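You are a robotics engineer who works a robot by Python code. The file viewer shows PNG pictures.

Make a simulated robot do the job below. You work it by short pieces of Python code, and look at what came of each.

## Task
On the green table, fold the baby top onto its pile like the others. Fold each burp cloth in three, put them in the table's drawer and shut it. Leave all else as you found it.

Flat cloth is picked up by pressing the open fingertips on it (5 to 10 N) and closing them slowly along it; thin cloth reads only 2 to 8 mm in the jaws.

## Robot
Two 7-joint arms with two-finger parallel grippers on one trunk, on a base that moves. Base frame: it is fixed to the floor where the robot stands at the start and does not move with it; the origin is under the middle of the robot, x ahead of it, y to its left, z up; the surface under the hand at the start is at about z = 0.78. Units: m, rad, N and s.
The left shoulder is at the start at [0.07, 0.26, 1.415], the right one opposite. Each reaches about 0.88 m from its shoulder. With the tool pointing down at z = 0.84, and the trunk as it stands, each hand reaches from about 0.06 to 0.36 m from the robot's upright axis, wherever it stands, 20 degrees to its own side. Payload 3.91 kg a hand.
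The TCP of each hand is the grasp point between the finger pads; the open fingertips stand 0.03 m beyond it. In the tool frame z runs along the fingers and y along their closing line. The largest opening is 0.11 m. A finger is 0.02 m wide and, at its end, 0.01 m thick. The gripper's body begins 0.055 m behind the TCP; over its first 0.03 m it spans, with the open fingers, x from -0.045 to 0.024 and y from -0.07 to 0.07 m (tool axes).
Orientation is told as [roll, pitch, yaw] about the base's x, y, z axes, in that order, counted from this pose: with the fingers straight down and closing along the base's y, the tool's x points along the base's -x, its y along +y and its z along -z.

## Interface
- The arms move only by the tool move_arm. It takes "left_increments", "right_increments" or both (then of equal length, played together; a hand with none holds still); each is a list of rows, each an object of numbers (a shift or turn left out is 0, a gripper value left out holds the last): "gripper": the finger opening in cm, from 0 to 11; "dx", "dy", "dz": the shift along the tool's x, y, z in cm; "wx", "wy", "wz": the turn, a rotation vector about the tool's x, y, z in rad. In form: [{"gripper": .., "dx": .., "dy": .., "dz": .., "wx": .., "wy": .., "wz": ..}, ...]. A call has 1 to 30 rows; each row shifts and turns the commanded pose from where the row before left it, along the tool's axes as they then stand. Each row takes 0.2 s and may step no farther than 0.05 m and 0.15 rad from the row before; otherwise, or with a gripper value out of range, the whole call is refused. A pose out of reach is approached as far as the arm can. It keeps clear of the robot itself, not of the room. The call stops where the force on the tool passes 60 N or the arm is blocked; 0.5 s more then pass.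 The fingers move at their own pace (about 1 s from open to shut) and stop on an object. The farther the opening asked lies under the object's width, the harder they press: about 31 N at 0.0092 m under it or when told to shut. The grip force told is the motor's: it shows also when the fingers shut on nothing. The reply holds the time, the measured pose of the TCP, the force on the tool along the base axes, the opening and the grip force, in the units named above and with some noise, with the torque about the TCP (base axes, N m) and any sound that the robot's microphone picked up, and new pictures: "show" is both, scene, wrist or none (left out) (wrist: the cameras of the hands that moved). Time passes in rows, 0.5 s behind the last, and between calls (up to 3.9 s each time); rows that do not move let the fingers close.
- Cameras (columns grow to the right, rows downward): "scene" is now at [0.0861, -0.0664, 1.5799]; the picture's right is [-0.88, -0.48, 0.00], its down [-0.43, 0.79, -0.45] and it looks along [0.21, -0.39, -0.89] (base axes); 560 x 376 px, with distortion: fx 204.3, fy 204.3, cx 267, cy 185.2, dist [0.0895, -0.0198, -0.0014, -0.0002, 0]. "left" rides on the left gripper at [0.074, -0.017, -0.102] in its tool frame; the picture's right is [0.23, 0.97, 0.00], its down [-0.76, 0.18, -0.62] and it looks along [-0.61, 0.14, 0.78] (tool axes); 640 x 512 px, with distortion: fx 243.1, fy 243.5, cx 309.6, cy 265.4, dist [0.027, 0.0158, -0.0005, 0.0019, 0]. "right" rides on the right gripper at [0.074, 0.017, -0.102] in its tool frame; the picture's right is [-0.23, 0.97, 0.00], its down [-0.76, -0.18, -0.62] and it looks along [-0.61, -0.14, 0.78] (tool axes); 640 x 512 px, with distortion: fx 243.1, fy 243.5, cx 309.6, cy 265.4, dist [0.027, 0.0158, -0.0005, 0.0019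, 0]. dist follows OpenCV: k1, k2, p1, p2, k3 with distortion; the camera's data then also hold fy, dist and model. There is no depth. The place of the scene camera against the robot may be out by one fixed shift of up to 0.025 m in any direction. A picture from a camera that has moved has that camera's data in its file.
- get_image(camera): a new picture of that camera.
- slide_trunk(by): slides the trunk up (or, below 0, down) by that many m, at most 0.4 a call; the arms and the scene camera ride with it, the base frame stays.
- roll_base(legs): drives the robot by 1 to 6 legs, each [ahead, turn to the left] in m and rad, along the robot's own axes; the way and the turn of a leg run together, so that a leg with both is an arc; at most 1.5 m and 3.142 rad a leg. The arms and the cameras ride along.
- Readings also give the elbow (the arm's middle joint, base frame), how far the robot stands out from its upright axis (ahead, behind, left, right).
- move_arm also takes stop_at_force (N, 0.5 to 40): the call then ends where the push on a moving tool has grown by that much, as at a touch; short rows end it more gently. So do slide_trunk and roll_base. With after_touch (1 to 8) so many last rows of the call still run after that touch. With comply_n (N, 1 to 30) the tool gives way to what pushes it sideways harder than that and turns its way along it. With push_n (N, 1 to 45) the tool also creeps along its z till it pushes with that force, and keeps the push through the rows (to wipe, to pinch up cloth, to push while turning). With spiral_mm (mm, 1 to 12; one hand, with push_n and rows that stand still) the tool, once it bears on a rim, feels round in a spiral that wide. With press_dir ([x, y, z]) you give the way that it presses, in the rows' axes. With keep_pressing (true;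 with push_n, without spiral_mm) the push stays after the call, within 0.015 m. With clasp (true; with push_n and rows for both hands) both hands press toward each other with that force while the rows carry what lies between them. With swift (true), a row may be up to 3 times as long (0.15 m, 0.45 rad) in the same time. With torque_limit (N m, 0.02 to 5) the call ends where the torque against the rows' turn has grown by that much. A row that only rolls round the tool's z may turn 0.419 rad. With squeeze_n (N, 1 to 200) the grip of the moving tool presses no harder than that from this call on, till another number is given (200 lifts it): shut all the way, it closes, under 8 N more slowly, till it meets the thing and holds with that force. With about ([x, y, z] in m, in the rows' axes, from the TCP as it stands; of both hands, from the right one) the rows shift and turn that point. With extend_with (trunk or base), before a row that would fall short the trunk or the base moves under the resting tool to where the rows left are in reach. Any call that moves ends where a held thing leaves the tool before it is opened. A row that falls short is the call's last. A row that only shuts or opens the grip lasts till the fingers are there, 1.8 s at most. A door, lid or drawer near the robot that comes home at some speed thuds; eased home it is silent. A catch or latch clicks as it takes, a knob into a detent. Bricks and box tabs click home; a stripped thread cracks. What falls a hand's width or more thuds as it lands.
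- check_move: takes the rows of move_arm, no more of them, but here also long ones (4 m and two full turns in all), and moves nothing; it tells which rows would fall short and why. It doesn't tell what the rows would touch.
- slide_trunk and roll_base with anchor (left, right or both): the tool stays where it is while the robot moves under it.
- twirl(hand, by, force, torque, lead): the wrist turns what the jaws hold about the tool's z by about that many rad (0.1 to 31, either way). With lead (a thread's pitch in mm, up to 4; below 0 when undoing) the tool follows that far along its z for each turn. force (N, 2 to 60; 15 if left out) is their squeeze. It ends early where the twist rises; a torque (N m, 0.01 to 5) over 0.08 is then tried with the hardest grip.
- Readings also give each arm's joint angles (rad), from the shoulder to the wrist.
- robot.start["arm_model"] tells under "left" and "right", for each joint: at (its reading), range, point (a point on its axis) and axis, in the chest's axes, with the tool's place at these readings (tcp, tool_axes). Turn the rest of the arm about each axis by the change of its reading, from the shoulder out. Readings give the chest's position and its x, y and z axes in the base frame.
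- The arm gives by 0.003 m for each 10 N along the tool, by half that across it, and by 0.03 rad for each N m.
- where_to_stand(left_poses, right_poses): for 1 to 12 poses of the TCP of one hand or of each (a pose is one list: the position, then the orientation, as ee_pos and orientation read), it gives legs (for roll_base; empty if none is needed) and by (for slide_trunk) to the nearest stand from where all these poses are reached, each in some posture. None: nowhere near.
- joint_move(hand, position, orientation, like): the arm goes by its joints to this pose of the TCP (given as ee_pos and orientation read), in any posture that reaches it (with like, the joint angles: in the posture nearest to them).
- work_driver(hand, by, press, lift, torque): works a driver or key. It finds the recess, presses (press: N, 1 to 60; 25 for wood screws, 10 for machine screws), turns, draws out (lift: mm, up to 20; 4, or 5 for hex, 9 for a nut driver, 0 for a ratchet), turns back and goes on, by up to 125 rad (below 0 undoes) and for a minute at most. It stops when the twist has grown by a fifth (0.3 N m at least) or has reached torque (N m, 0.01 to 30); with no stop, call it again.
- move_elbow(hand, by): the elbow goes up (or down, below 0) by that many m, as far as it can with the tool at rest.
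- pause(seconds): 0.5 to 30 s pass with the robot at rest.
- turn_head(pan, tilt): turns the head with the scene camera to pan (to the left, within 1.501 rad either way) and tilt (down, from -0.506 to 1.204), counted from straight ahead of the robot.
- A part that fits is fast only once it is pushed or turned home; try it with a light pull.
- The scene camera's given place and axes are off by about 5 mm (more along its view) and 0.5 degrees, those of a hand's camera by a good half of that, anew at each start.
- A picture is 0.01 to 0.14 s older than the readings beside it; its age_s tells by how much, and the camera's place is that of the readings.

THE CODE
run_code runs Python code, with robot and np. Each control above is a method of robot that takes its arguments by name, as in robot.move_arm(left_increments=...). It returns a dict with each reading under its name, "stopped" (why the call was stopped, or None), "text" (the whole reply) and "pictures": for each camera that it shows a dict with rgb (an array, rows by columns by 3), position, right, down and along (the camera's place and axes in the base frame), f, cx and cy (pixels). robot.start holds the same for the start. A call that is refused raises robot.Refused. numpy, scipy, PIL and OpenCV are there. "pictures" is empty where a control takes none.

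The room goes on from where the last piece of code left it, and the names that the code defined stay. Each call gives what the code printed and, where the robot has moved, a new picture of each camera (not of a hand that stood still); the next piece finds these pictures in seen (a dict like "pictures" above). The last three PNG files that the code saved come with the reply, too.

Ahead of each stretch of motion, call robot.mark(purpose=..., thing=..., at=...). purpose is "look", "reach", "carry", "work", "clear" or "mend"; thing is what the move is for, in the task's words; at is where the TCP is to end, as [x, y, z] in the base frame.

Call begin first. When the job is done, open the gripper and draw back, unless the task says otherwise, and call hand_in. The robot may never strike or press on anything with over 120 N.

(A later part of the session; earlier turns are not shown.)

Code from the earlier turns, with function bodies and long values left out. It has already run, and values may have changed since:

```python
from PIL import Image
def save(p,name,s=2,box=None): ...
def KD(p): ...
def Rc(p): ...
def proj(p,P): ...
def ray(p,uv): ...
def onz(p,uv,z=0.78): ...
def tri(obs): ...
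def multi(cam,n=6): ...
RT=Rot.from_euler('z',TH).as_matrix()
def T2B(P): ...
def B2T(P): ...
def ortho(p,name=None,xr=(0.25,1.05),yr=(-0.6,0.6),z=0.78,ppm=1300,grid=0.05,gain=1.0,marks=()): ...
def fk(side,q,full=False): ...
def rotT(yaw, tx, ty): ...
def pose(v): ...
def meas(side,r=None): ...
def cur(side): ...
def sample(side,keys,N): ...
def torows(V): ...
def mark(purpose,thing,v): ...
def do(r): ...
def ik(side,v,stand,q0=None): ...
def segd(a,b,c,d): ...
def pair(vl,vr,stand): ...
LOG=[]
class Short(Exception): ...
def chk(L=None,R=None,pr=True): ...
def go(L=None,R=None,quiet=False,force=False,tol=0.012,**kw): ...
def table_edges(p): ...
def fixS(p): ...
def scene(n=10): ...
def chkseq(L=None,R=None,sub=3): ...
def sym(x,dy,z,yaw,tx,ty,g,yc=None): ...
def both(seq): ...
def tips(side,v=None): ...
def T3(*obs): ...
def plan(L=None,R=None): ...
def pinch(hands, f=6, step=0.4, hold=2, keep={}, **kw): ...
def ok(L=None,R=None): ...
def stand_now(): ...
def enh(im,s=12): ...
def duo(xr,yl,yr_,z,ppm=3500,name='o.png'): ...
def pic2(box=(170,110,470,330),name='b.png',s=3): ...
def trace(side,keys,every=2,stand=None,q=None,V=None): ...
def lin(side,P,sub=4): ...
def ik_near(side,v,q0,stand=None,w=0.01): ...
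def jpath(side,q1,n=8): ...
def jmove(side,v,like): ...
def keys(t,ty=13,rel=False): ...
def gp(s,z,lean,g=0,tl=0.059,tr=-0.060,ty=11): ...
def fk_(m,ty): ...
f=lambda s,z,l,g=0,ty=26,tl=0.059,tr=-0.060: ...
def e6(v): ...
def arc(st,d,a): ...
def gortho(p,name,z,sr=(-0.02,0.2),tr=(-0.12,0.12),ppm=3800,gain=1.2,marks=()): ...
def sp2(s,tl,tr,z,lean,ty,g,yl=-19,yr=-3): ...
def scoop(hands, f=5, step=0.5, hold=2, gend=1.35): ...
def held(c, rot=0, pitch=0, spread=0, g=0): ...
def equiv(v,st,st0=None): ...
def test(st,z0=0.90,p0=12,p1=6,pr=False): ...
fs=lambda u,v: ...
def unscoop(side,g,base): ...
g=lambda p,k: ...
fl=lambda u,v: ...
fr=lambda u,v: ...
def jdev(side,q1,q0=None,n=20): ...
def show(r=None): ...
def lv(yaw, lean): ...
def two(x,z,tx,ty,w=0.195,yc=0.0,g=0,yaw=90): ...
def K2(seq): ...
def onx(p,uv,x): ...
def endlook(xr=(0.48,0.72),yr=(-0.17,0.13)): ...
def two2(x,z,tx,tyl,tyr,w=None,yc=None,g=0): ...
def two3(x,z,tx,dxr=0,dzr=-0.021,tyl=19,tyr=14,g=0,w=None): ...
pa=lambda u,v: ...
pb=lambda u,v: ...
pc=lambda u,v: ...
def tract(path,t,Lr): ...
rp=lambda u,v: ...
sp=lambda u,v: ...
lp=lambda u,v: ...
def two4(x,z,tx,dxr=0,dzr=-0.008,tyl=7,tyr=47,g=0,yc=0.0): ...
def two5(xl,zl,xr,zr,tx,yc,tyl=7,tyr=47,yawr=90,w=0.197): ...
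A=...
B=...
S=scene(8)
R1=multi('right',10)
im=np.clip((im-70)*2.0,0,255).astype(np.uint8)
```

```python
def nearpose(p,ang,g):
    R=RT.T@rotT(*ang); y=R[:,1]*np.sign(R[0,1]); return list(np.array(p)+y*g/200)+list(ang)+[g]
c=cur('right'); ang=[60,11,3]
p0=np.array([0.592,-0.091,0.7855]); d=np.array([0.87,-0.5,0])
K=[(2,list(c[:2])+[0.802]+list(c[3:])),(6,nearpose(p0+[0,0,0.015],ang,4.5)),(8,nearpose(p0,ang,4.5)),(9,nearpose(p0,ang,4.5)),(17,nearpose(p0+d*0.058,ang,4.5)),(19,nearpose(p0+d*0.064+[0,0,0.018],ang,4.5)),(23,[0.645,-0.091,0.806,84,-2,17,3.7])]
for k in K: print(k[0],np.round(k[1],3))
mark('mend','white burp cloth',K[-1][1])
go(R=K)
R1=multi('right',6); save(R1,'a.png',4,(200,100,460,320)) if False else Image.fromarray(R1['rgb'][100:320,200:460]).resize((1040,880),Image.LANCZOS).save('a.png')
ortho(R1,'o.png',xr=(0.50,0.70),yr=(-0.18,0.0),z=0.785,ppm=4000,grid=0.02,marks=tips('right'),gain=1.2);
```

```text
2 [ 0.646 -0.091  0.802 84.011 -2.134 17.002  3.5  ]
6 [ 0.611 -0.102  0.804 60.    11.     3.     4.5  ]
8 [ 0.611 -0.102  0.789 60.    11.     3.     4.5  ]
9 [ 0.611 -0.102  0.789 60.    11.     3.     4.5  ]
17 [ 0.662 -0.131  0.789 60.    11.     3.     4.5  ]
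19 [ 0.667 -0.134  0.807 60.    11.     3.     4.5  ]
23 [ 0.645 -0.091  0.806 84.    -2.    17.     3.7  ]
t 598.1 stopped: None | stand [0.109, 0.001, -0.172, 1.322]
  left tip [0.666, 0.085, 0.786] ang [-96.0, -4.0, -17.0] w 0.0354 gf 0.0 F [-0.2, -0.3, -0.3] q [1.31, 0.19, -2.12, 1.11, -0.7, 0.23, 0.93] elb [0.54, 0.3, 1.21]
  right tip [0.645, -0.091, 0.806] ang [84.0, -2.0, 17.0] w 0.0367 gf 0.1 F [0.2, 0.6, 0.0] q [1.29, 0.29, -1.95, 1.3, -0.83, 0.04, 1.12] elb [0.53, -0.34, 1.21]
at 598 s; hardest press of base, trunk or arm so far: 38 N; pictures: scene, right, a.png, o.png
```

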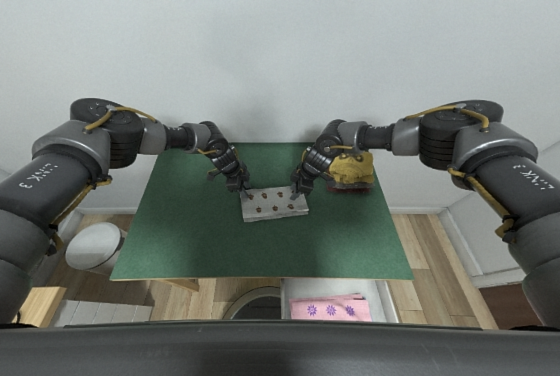

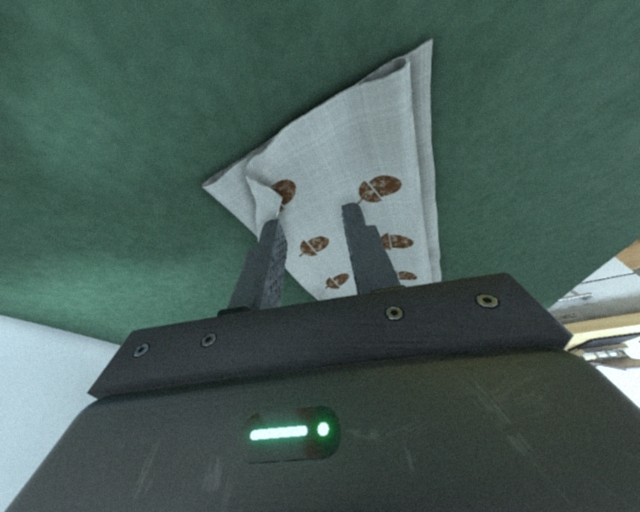

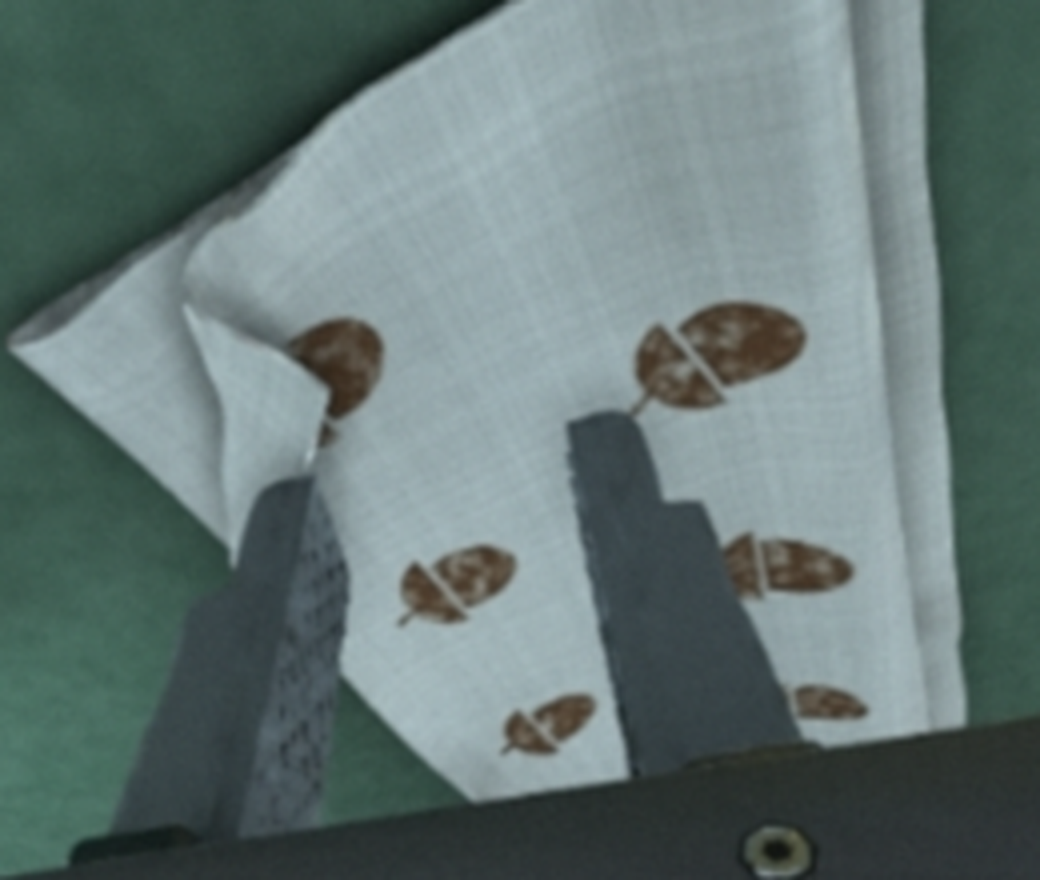

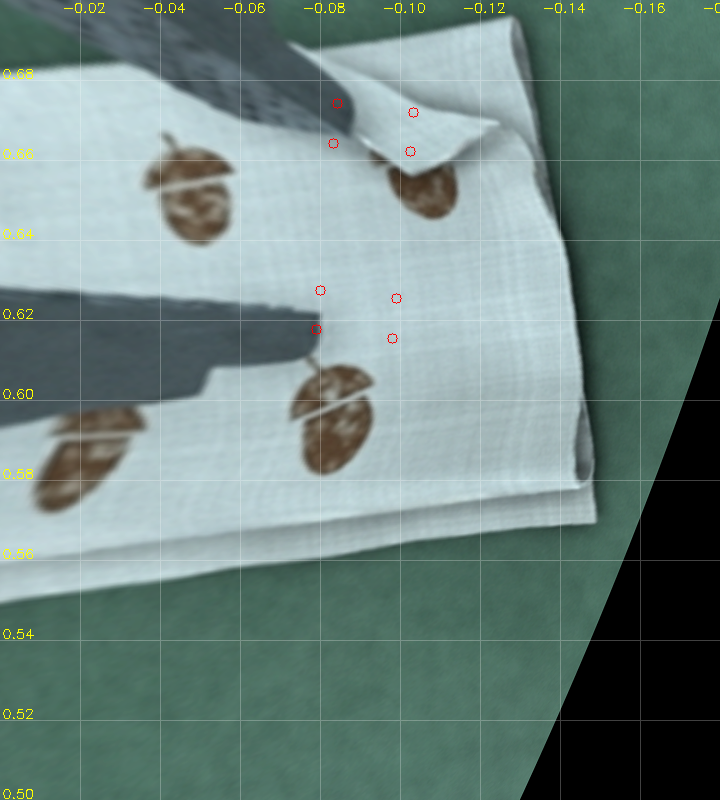

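```python
L1,R1=duo((0.52,0.72),(0.0,0.17),(-0.17,0.0),0.785)
S=scene(8); ortho(S,'s.png',xr=(0.40,0.80),yr=(-0.3,0.3),z=0.785,ppm=2000,marks=tips('left')+tips('right'));
```

```text
at 598 s; hardest press of base, trunk or arm so far: 38 N; pictures: o.png, s.png
```

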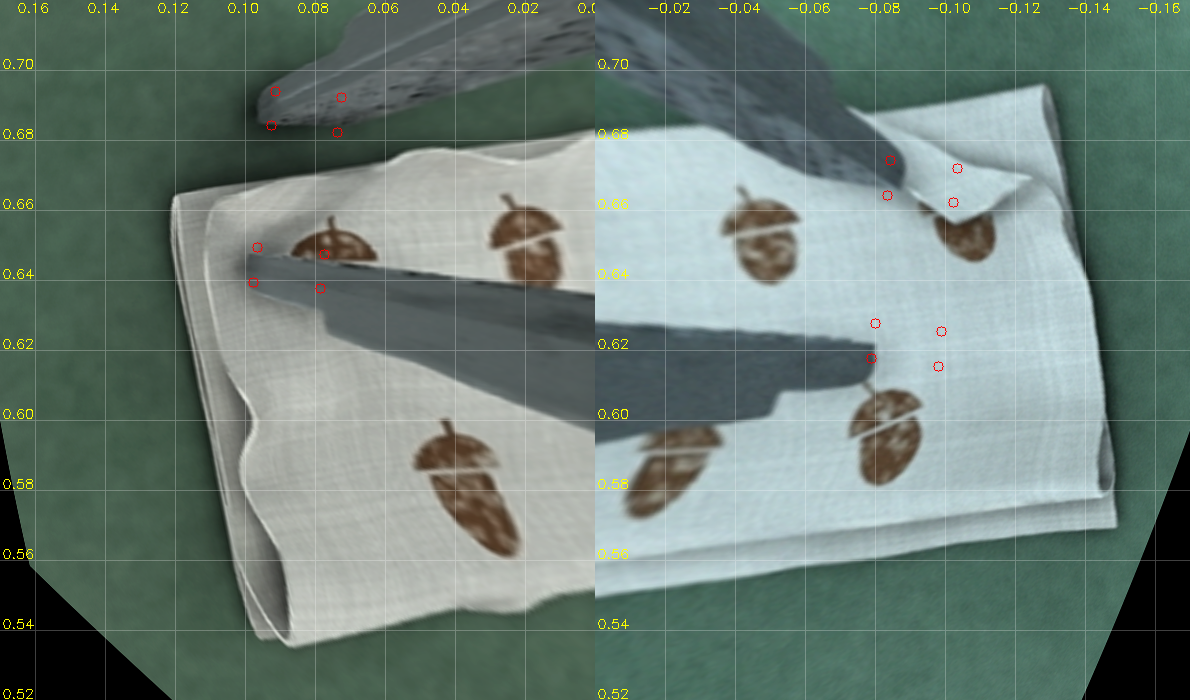

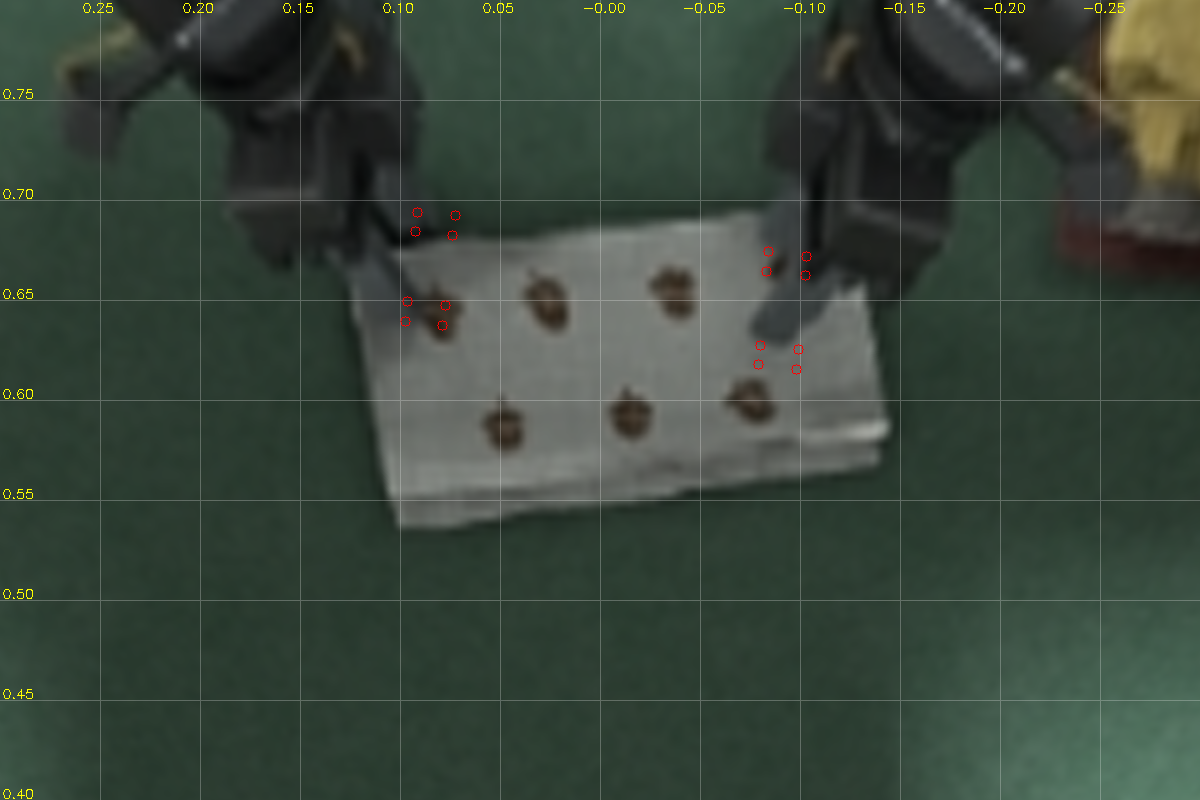

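```python
aL=[-83]+lv(-83,17.5); aR=[97]+lv(97,17)
vL=nearpose([0.6475,0.086,0.786],aL,3.5); vR=nearpose([0.666,-0.083,0.786],aR,3.7)
up=lambda v,d:[v[0],v[1],v[2]+d]+list(v[3:])
c=cur('left')
A=[(2,up(list(c),0.009)),(5,up(vL,0.009)),(8,vL)]
B=[(5,up(vR,0.018)),(8,vR)]
mark('reach','white burp cloth',vR)
go(A,B)
L1,R1=pic2()
duo((0.58,0.74),(0.02,0.17),(-0.17,-0.02),0.785);
```

```text
t 600.1 stopped: None | stand [0.109, 0.001, -0.172, 1.323]
  left tip [0.665, 0.089, 0.787] ang [-83.0, 2.0, -17.0] w 0.0354 gf 0.1 F [-0.1, -0.3, 0.6] q [1.28, 0.26, -2.03, 1.25, -0.7, 0.02, 1.13] elb [0.54, 0.33, 1.2]
  right tip [0.684, -0.081, 0.786] ang [97.0, -2.0, 17.0] w 0.0369 gf 0.0 F [0.0, 0.7, 1.2] q [1.28, 0.16, -2.06, 1.02, -0.74, 0.22, 0.85] elb [0.54, -0.29, 1.2]
at 600 s; hardest press of base, trunk or arm so far: 38 N; pictures: scene, right, left, b.png, o.png
```

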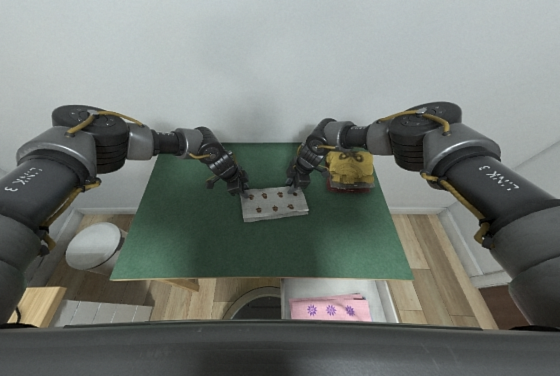

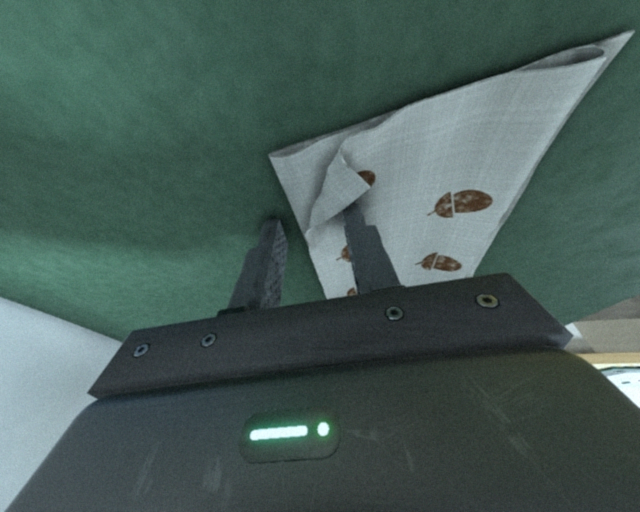

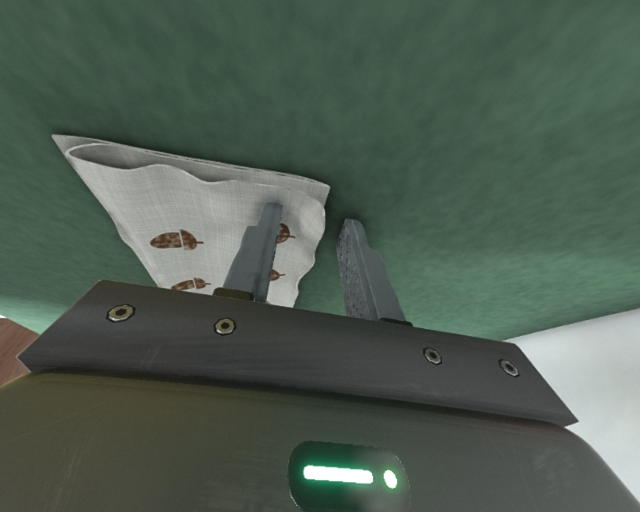

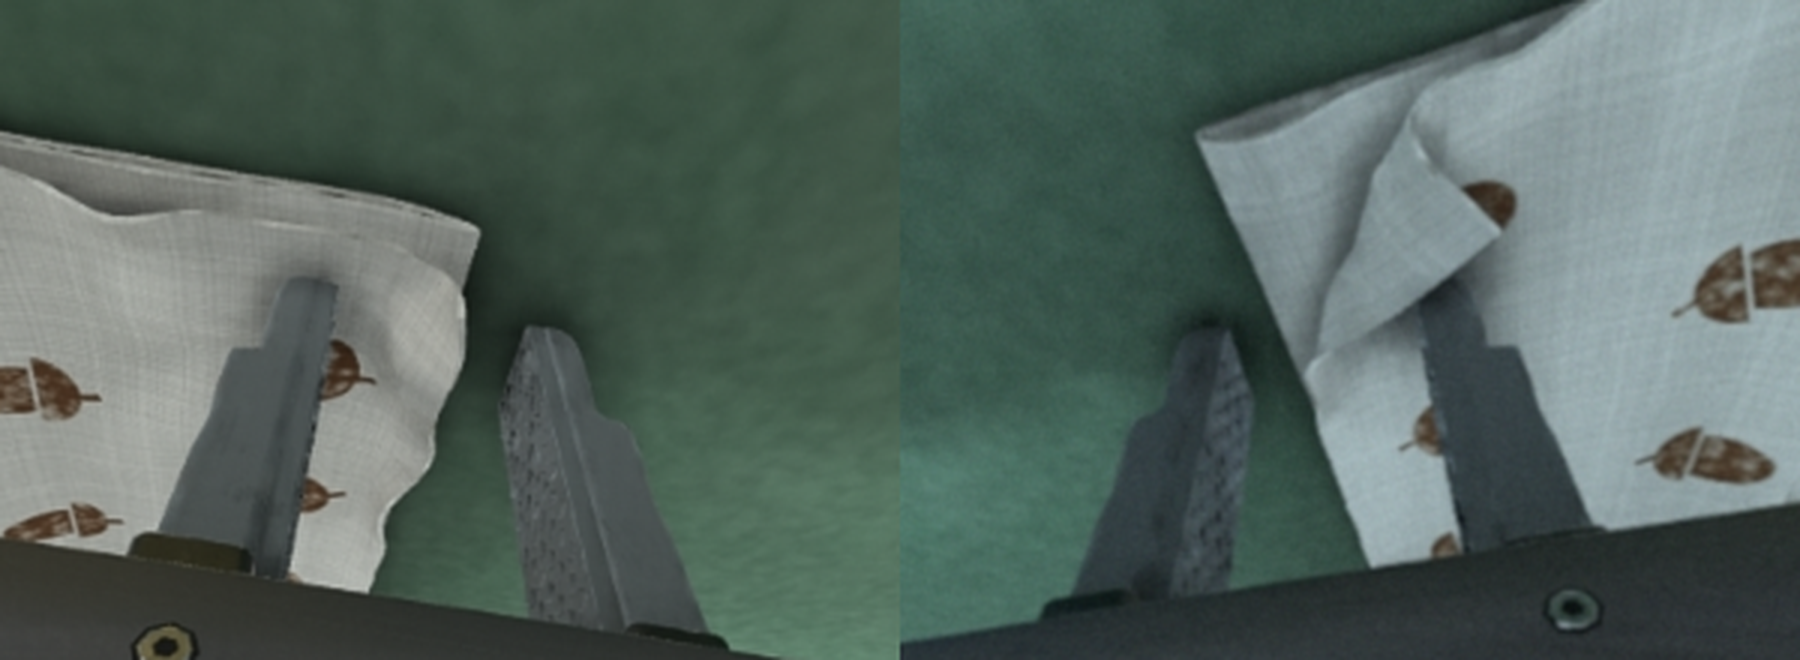

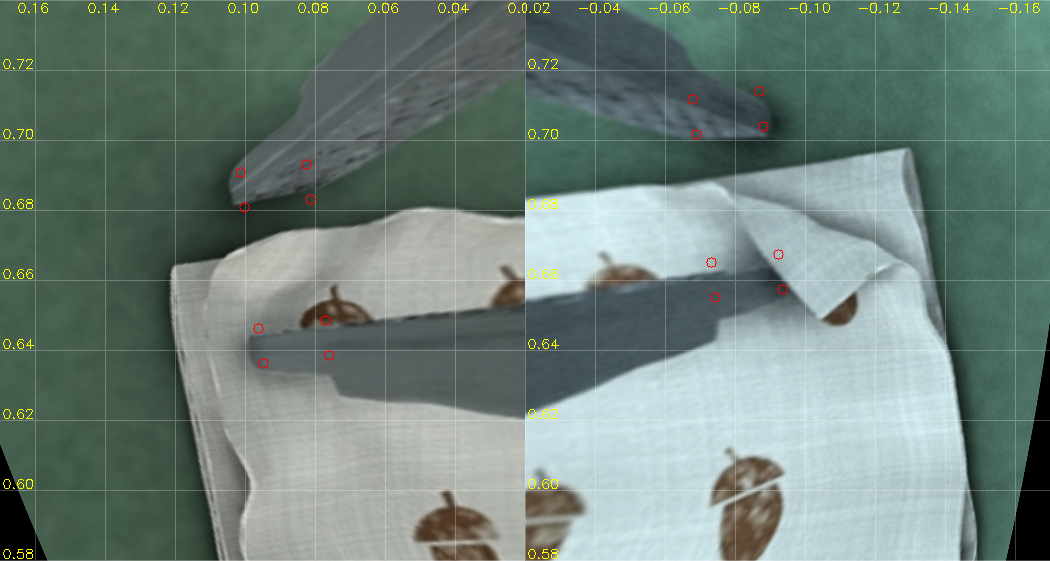

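```python
ang=[70,11,4]
K=[(2,nearpose([0.648,-0.083,0.794],[90,2,13],4.0)),(5,nearpose([0.636,-0.098,0.7925],ang,4.5)),(14,nearpose([0.703,-0.126,0.7925],ang,4.5)),(16,nearpose([0.706,-0.124,0.808],ang,4.5)),(21,up(vR,0.02))]
mark('mend','white burp cloth',K[-1][1])
go(R=K)
R1=multi('right',6); Image.fromarray(R1['rgb'][100:320,200:460]).resize((1040,880),Image.LANCZOS).save('a.png')
ortho(R1,'o.png',xr=(0.54,0.74),yr=(-0.18,0.0),z=0.785,ppm=4000,grid=0.02,marks=tips('right'),gain=1.2);
```

```text
t 605.8 stopped: None | stand [0.109, 0.001, -0.172, 1.324]
  left tip [0.664, 0.089, 0.787] ang [-83.0, 2.0, -17.0] w 0.0354 gf 0.3 F [0.1, -0.4, 1.0] q [1.28, 0.26, -2.04, 1.25, -0.7, 0.02, 1.13] elb [0.54, 0.33, 1.2]
  right tip [0.684, -0.081, 0.806] ang [97.0, -2.0, 17.0] w 0.036 gf 0.0 F [0.2, 0.7, -0.2] q [1.32, 0.18, -2.03, 1.08, -0.79, 0.2, 0.86] elb [0.54, -0.3, 1.22]
at 606 s; hardest press of base, trunk or arm so far: 38 N; pictures: scene, right, a.png, o.png
```

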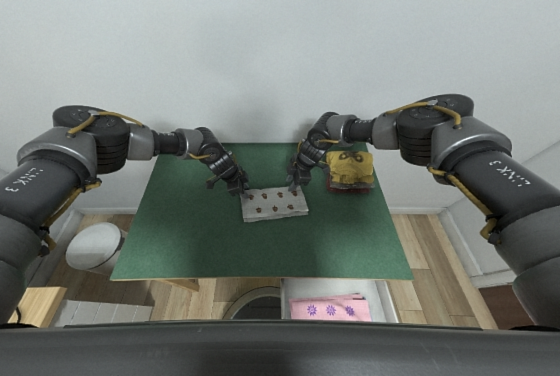

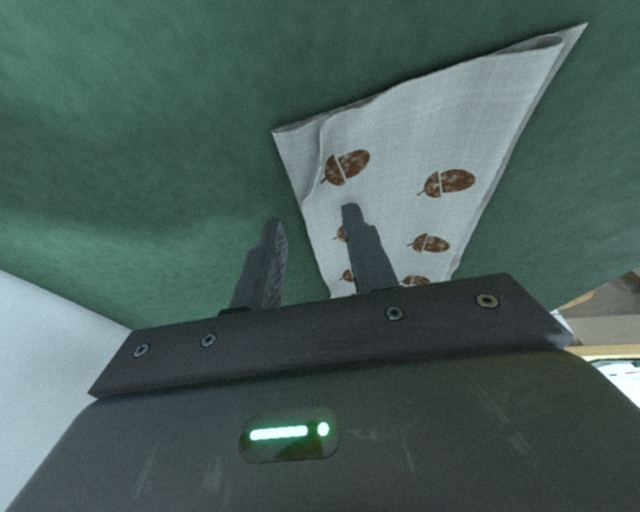

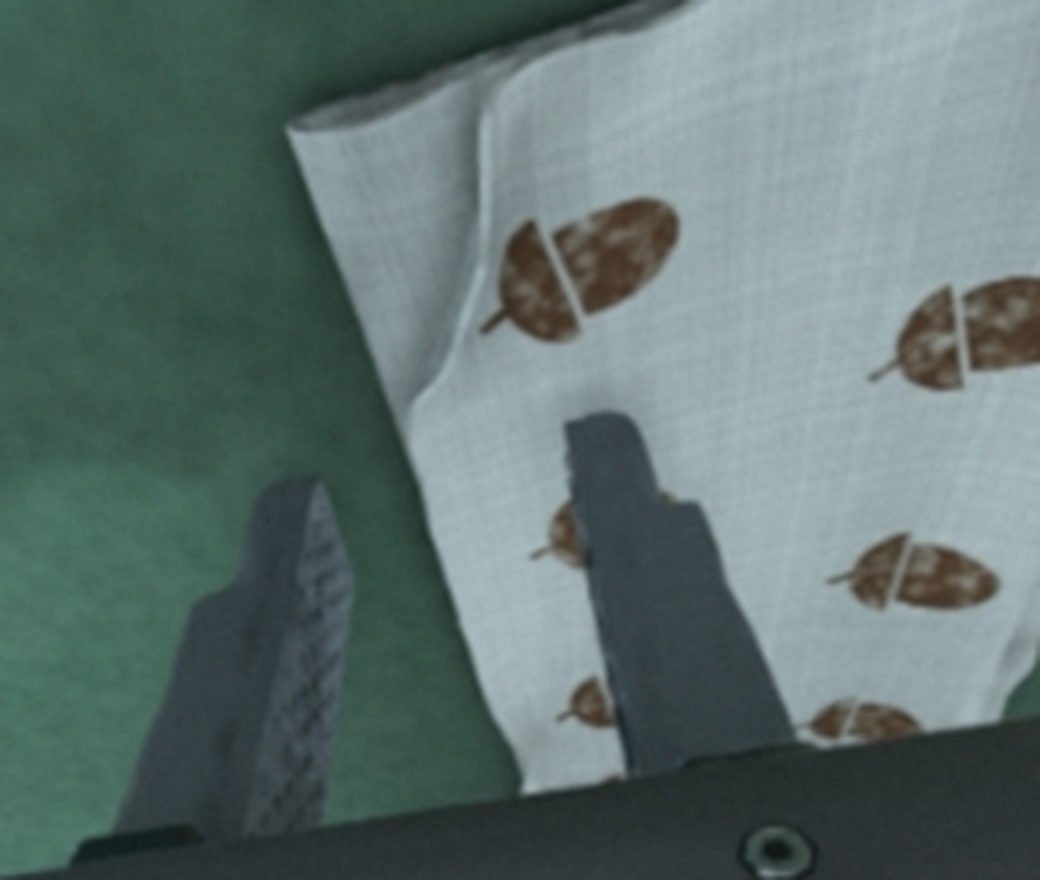

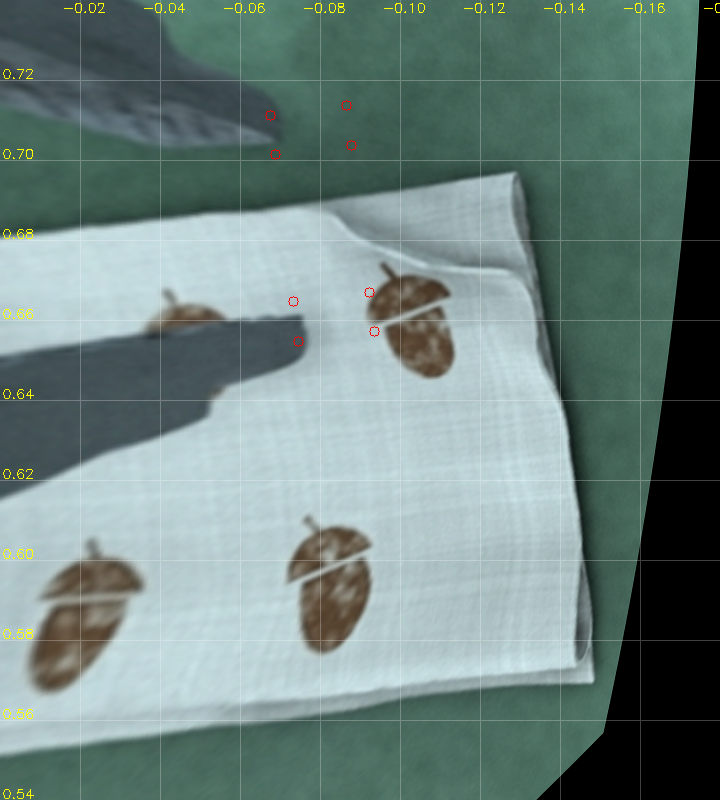

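```python
vR=nearpose([0.666,-0.087,0.786],aR,3.7)
mark('reach','white burp cloth',vR)
go(R=[(3,vR)],quiet=True)
pinch(['left','right'],f=6,step=0.5,hold=1,keep={'left':(-1,0),'right':(-1,0)})
L1,R1=pic2()
```

```text
t 608.8 stopped: None | stand [0.109, 0.001, -0.172, 1.324]
  left tip [0.652, 0.085, 0.788] ang [-83.0, 2.0, -18.0] w 0.0067 gf 5.7 F [2.7, -0.3, 7.9] q [1.27, 0.28, -2.02, 1.3, -0.7, -0.02, 1.15] elb [0.53, 0.34, 1.2]
  right tip [0.669, -0.085, 0.785] ang [97.0, -2.0, 17.0] w 0.0019 gf 31.0 F [1.9, 1.5, 6.7] q [1.27, 0.2, -2.03, 1.1, -0.76, 0.16, 0.84] elb [0.54, -0.31, 1.2]
at 609 s; hardest press of base, trunk or arm so far: 38 N; pictures: scene, right, left, b.png
```

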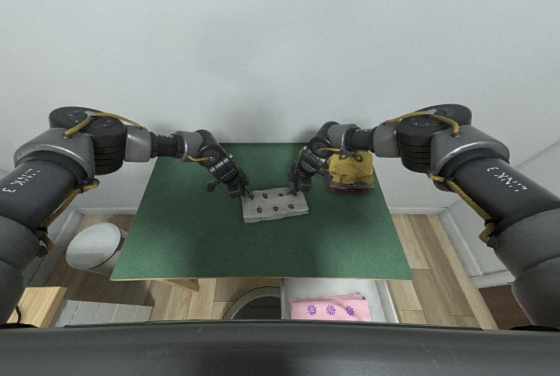

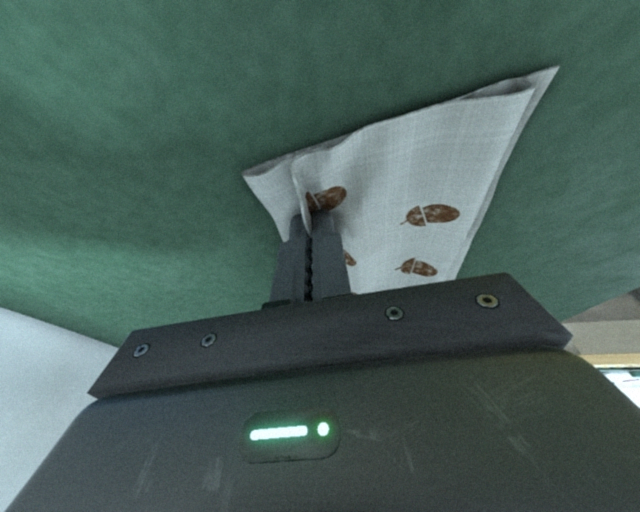

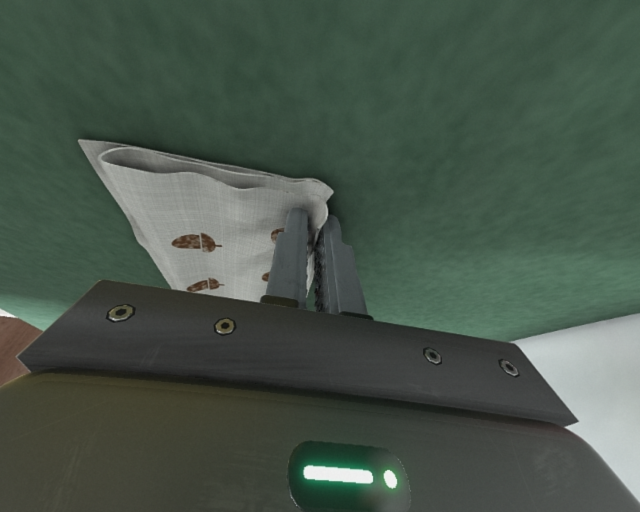

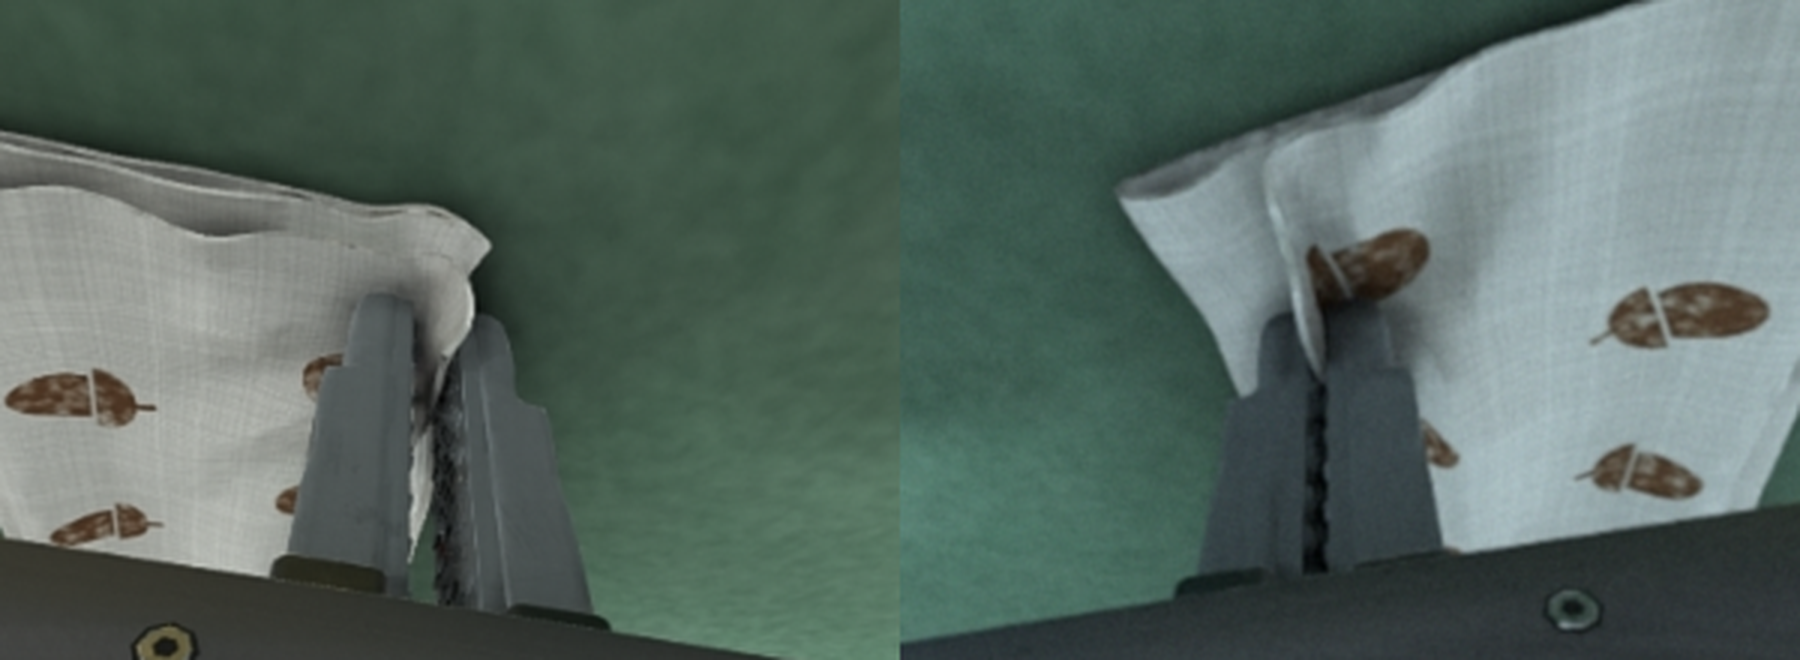

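```python
do(robot.pause(seconds=0.5))
L1,R1=pic2(box=(240,150,400,320),s=5)
for t in LOG:
    import re
    m=re.findall(r'(clock|left_width|right_width|left_grasp_force|right_grasp_force): ([\d.]+)',t)
    d=dict(m)
    if d and float(d['left_grasp_force'])>3 and float(d['right_grasp_force'])>3 and max(float(d['left_width']),float(d['right_width']))>0.004: print(d)
```

```text
t 609.3 stopped: None | stand [0.109, 0.001, -0.172, 1.324]
  left tip [0.652, 0.085, 0.788] ang [-83.0, 2.0, -18.0] w 0.0067 gf 4.7 F [2.5, -0.3, 7.7] q [1.27, 0.28, -2.02, 1.3, -0.7, -0.02, 1.15] elb [0.53, 0.34, 1.2]
  right tip [0.669, -0.085, 0.785] ang [97.0, -2.0, 17.0] w 0.0019 gf 31.2 F [1.9, 1.3, 6.5] q [1.27, 0.2, -2.03, 1.1, -0.76, 0.16, 0.84] elb [0.54, -0.31, 1.2]
{'clock': '18.6', 'left_width': '0.0041', 'left_grasp_force': '30.9', 'right_width': '0.0039', 'right_grasp_force': '31.1'}
{'clock': '58.9', 'left_width': '0.006', 'left_grasp_force': '5.3', 'right_width': '0.0', 'right_grasp_force': '24.6'}
{'clock': '70.7', 'left_width': '0.0055', 'left_grasp_force': '3.2', 'right_width': '0.0047', 'right_grasp_force': '5.8'}
{'clock': '74.6', 'left_width': '0.0039', 'left_grasp_force': '31.0', 'right_width': '0.0045', 'right_grasp_force': '5.0'}
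{'clock': '77.6', 'left_width': '0.0039', 'left_grasp_force': '31.0', 'right_width': '0.0043', 'right_grasp_force': '4.0'}
{'clock': '181.1', 'left_width': '0.0021', 'left_grasp_force': '31.0', 'right_width': '0.0064', 'right_grasp_force': '4.3'}
{'clock': '182.7', 'left_width': '0.002', 'left_grasp_force': '31.2', 'right_width': '0.0062', 'right_grasp_force': '4.1'}
{'clock': '213.4', 'left_width': '0.0045', 'left_grasp_force': '4.5', 'right_width': '0.0031', 'right_grasp_force': '31.2'}
{'clock': '265.0', 'left_width': '0.0064', 'left_grasp_force': '8.6', 'right_width': '0.0042', 'right_grasp_force': '31.1'}
{'clock': '266.2', 'left_width': '0.0056', 'left_grasp_force': '5.6', 'right_width': '0.0042', 'right_grasp_force': '30.8'}
{'clock': '269.3', 'left_width': '0.0035', 'left_grasp_force': '31.2', 'right_width': '0.0042', 'right_grasp_force': '31.1'}
{'clock': '270.7', 'left_width': '0.0034', 'left_grasp_force': '31.1', 'right_width': '0.0042', 'right_grasp_force': '31.3'}
{'clock': '277.0', 'left_width': '0.0027', 'left_grasp_force': '31.7', 'right_width': '0.0042', 'right_grasp_force': '31.5'}
{'clock': '278.7', 'left_width': '0.0027', 'left_grasp_force': '31.0', 'right_width': '0.0042', 'right_grasp_force': '31.3'}
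{'clock': '282.1', 'left_width': '0.0027', 'left_grasp_force': '31.0', 'right_width': '0.0041', 'right_grasp_force': '30.8'}
{'clock': '305.8', 'left_width': '0.0022', 'left_grasp_force': '30.9', 'right_width': '0.0043', 'right_grasp_force': '5.5'}
{'clock': '307.1', 'left_width': '0.0022', 'left_grasp_force': '30.9', 'right_width': '0.0042', 'right_grasp_force': '5.2'}
{'clock': '320.8', 'left_width': '0.0058', 'left_grasp_force': '5.6', 'right_width': '0.0058', 'right_grasp_force': '5.4'}
{'clock': '324.4', 'left_width': '0.0051', 'left_grasp_force': '3.1', 'right_width': '0.0032', 'right_grasp_force': '30.9'}
{'clock': '335.1', 'left_width': '0.0065', 'left_grasp_force': '7.8', 'right_width': '0.007', 'right_grasp_force': '9.7'}
{'clock': '336.6', 'left_width': '0.0059', 'left_grasp_force': '6.2', 'right_width': '0.0067', 'right_grasp_force': '8.7'}
{'clock': '338.3', 'left_width': '0.0059', 'left_grasp_force': '5.4', 'right_width': '0.0067', 'right_grasp_force': '8.8'}
{'clock': '343.2', 'left_width': '0.0058', 'left_grasp_force': '5.4', 'right_width': '0.0067', 'right_grasp_force': '8.1'}
{'clock': '348.1', 'left_width': '0.006', 'left_grasp_force': '6.6', 'right_width': '0.0068', 'right_grasp_force': '9.0'}
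{'clock': '431.2', 'left_width': '0.0066', 'left_grasp_force': '9.1', 'right_width': '0.0027', 'right_grasp_force': '31.1'}
{'clock': '495.9', 'left_width': '0.0051', 'left_grasp_force': '4.4', 'right_width': '0.0066', 'right_grasp_force': '8.4'}
{'clock': '608.8', 'left_width': '0.0067', 'left_grasp_force': '5.7', 'right_width': '0.0019', 'right_grasp_force': '31.0'}
at 609 s; hardest press of base, trunk or arm so far: 38 N; pictures: scene, b.png
```

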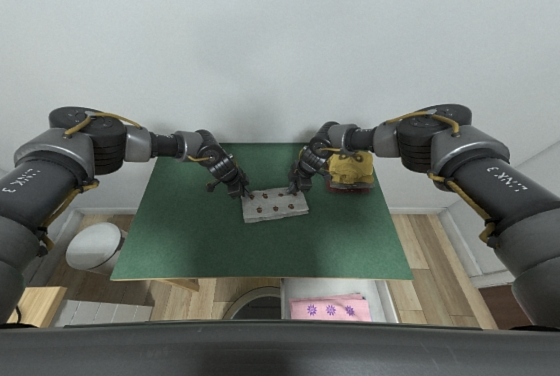

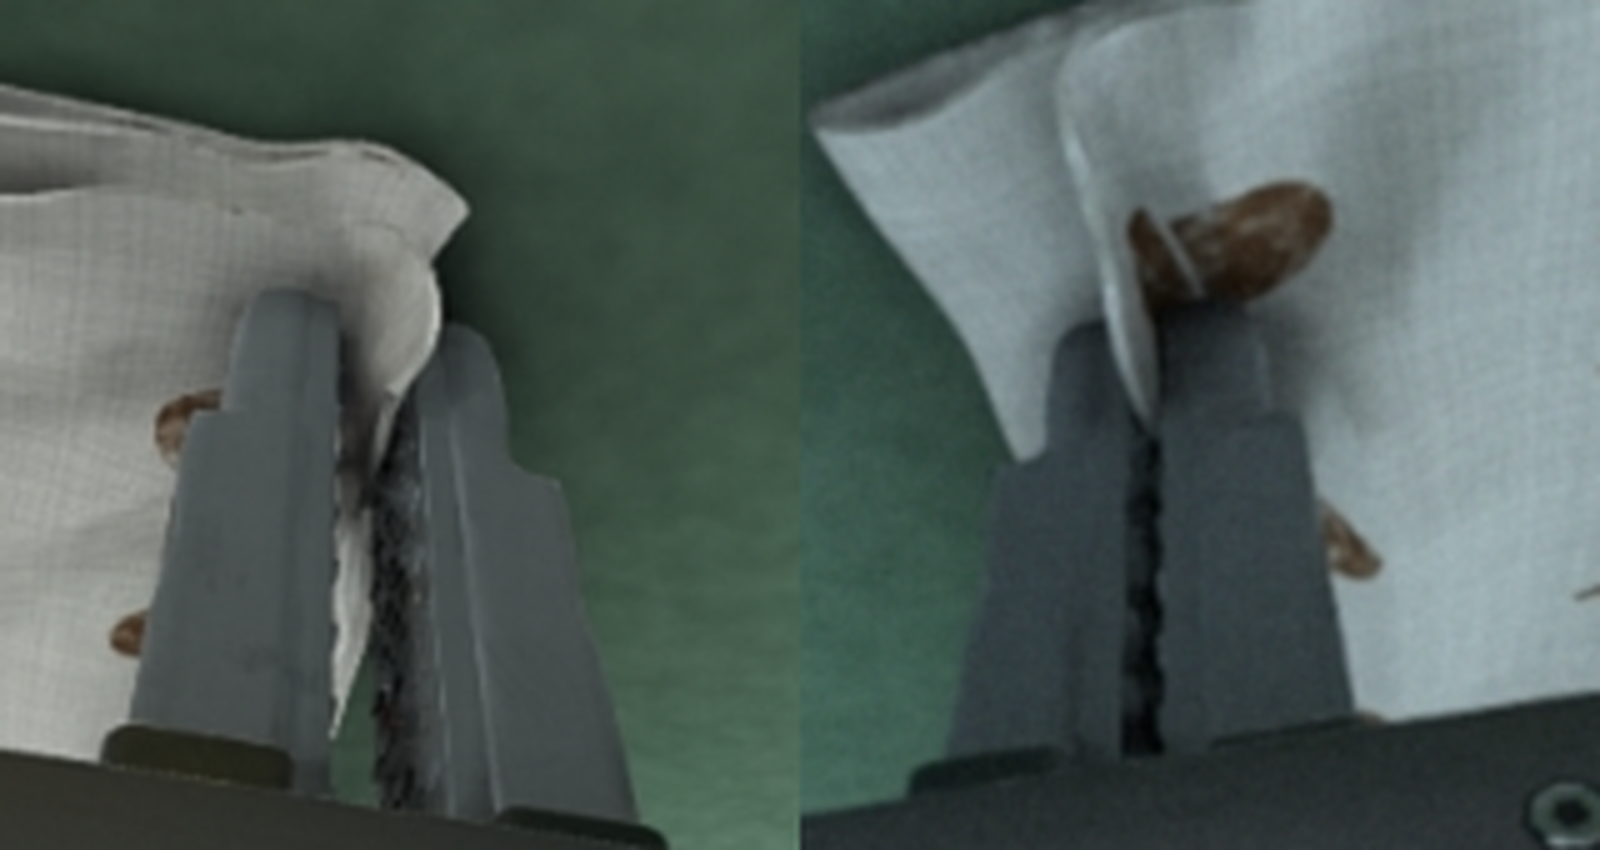

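```python
aR2=[97,-7.5,16.3]
v2=nearpose([0.663,-0.087,0.7875],aR2,3.6)
c=cur('right')
K=[(3,nearpose([0.666,-0.087,0.790],aR,2.0)),(6,up(v2,0.007)),(8,up(v2,0.007)),(10,v2)]
mark('mend','white burp cloth',v2)
go(R=K)
R1=multi('right',4); Image.fromarray(R1['rgb'][120:320,220:420]).resize((1000,1000),Image.LANCZOS).save('a.png')
ortho(R1,'o.png',xr=(0.60,0.74),yr=(-0.16,-0.02),z=0.783,ppm=5000,grid=0.02,marks=tips('right'),gain=1.2); print(np.round(tips('right'),4))
```

```text
t 611.7 stopped: None | stand [0.109, 0.001, -0.172, 1.324]
  left tip [0.652, 0.085, 0.788] ang [-83.0, 2.0, -17.0] w 0.0066 gf 5.8 F [2.1, -0.2, 6.8] q [1.27, 0.28, -2.02, 1.3, -0.7, -0.02, 1.15] elb [0.53, 0.34, 1.2]
  right tip [0.679, -0.085, 0.785] ang [97.0, -7.0, 16.0] w 0.0366 gf 0.1 F [-0.4, 0.7, 3.6] q [1.27, 0.09, -2.07, 0.87, -0.83, 0.37, 0.79] elb [0.54, -0.27, 1.2]
[[ 0.6962 -0.0733  0.7863]
 [ 0.706  -0.0719  0.7854]
 [ 0.6982 -0.0923  0.7806]
 [ 0.7081 -0.091   0.7797]
 [ 0.6606 -0.078   0.7897]
 [ 0.6508 -0.0793  0.7906]
 [ 0.6627 -0.0971  0.7839]
 [ 0.6528 -0.0984  0.7848]]
at 612 s; hardest press of base, trunk or arm so far: 38 N; pictures: scene, right, a.png, o.png
```

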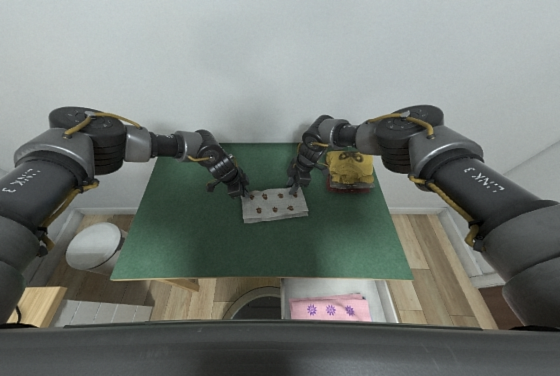

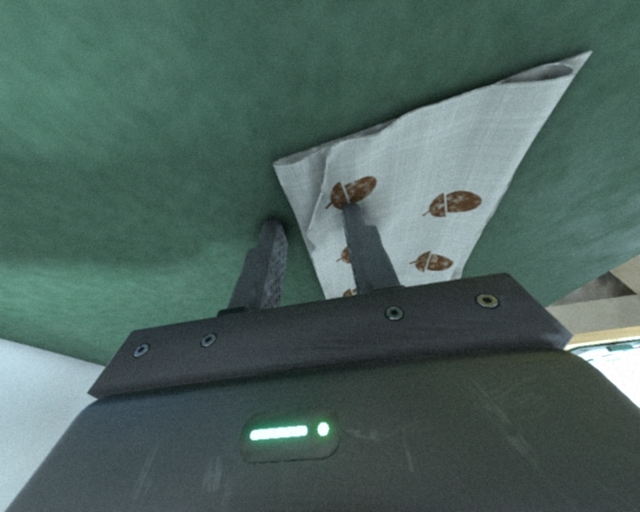

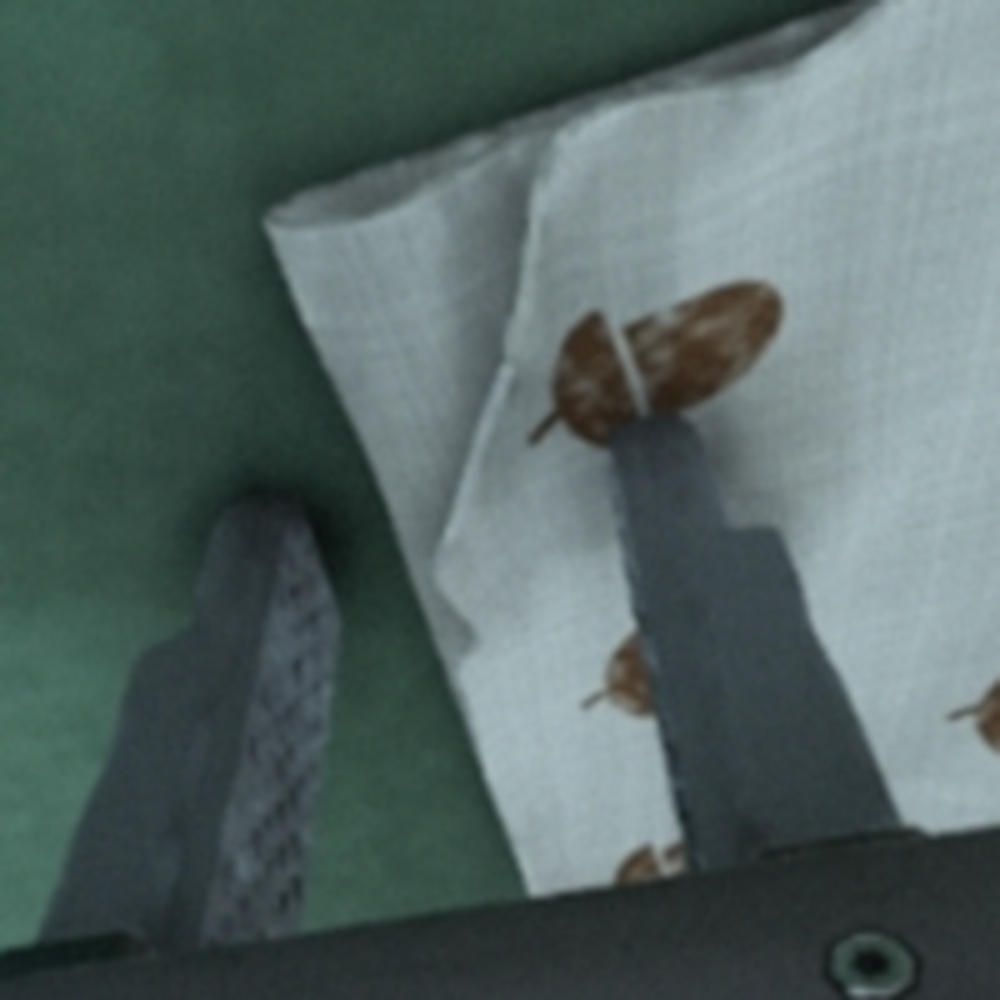

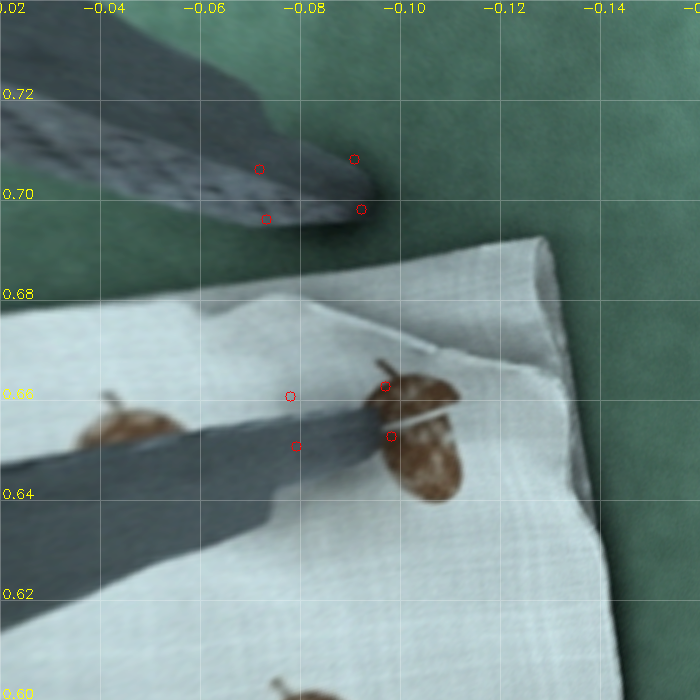

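```python
pinch(['right'],f=8,step=0.45,hold=2,keep={'right':(-1,0)})
L1,R1=pic2(box=(240,130,400,320),s=5)
```

```text
t 613.9 stopped: None | stand [0.109, 0.001, -0.172, 1.324]
  left tip [0.651, 0.085, 0.788] ang [-83.0, 2.0, -18.0] w 0.0066 gf 5.7 F [2.1, -0.4, 6.9] q [1.27, 0.28, -2.02, 1.3, -0.7, -0.02, 1.15] elb [0.53, 0.34, 1.2]
  right tip [0.665, -0.085, 0.785] ang [97.0, -7.0, 16.0] w 0.0026 gf 31.3 F [1.3, 0.7, 8.9] q [1.27, 0.14, -2.04, 0.97, -0.83, 0.3, 0.81] elb [0.54, -0.29, 1.2]
at 614 s; hardest press of base, trunk or arm so far: 38 N; pictures: scene, right, b.png
```

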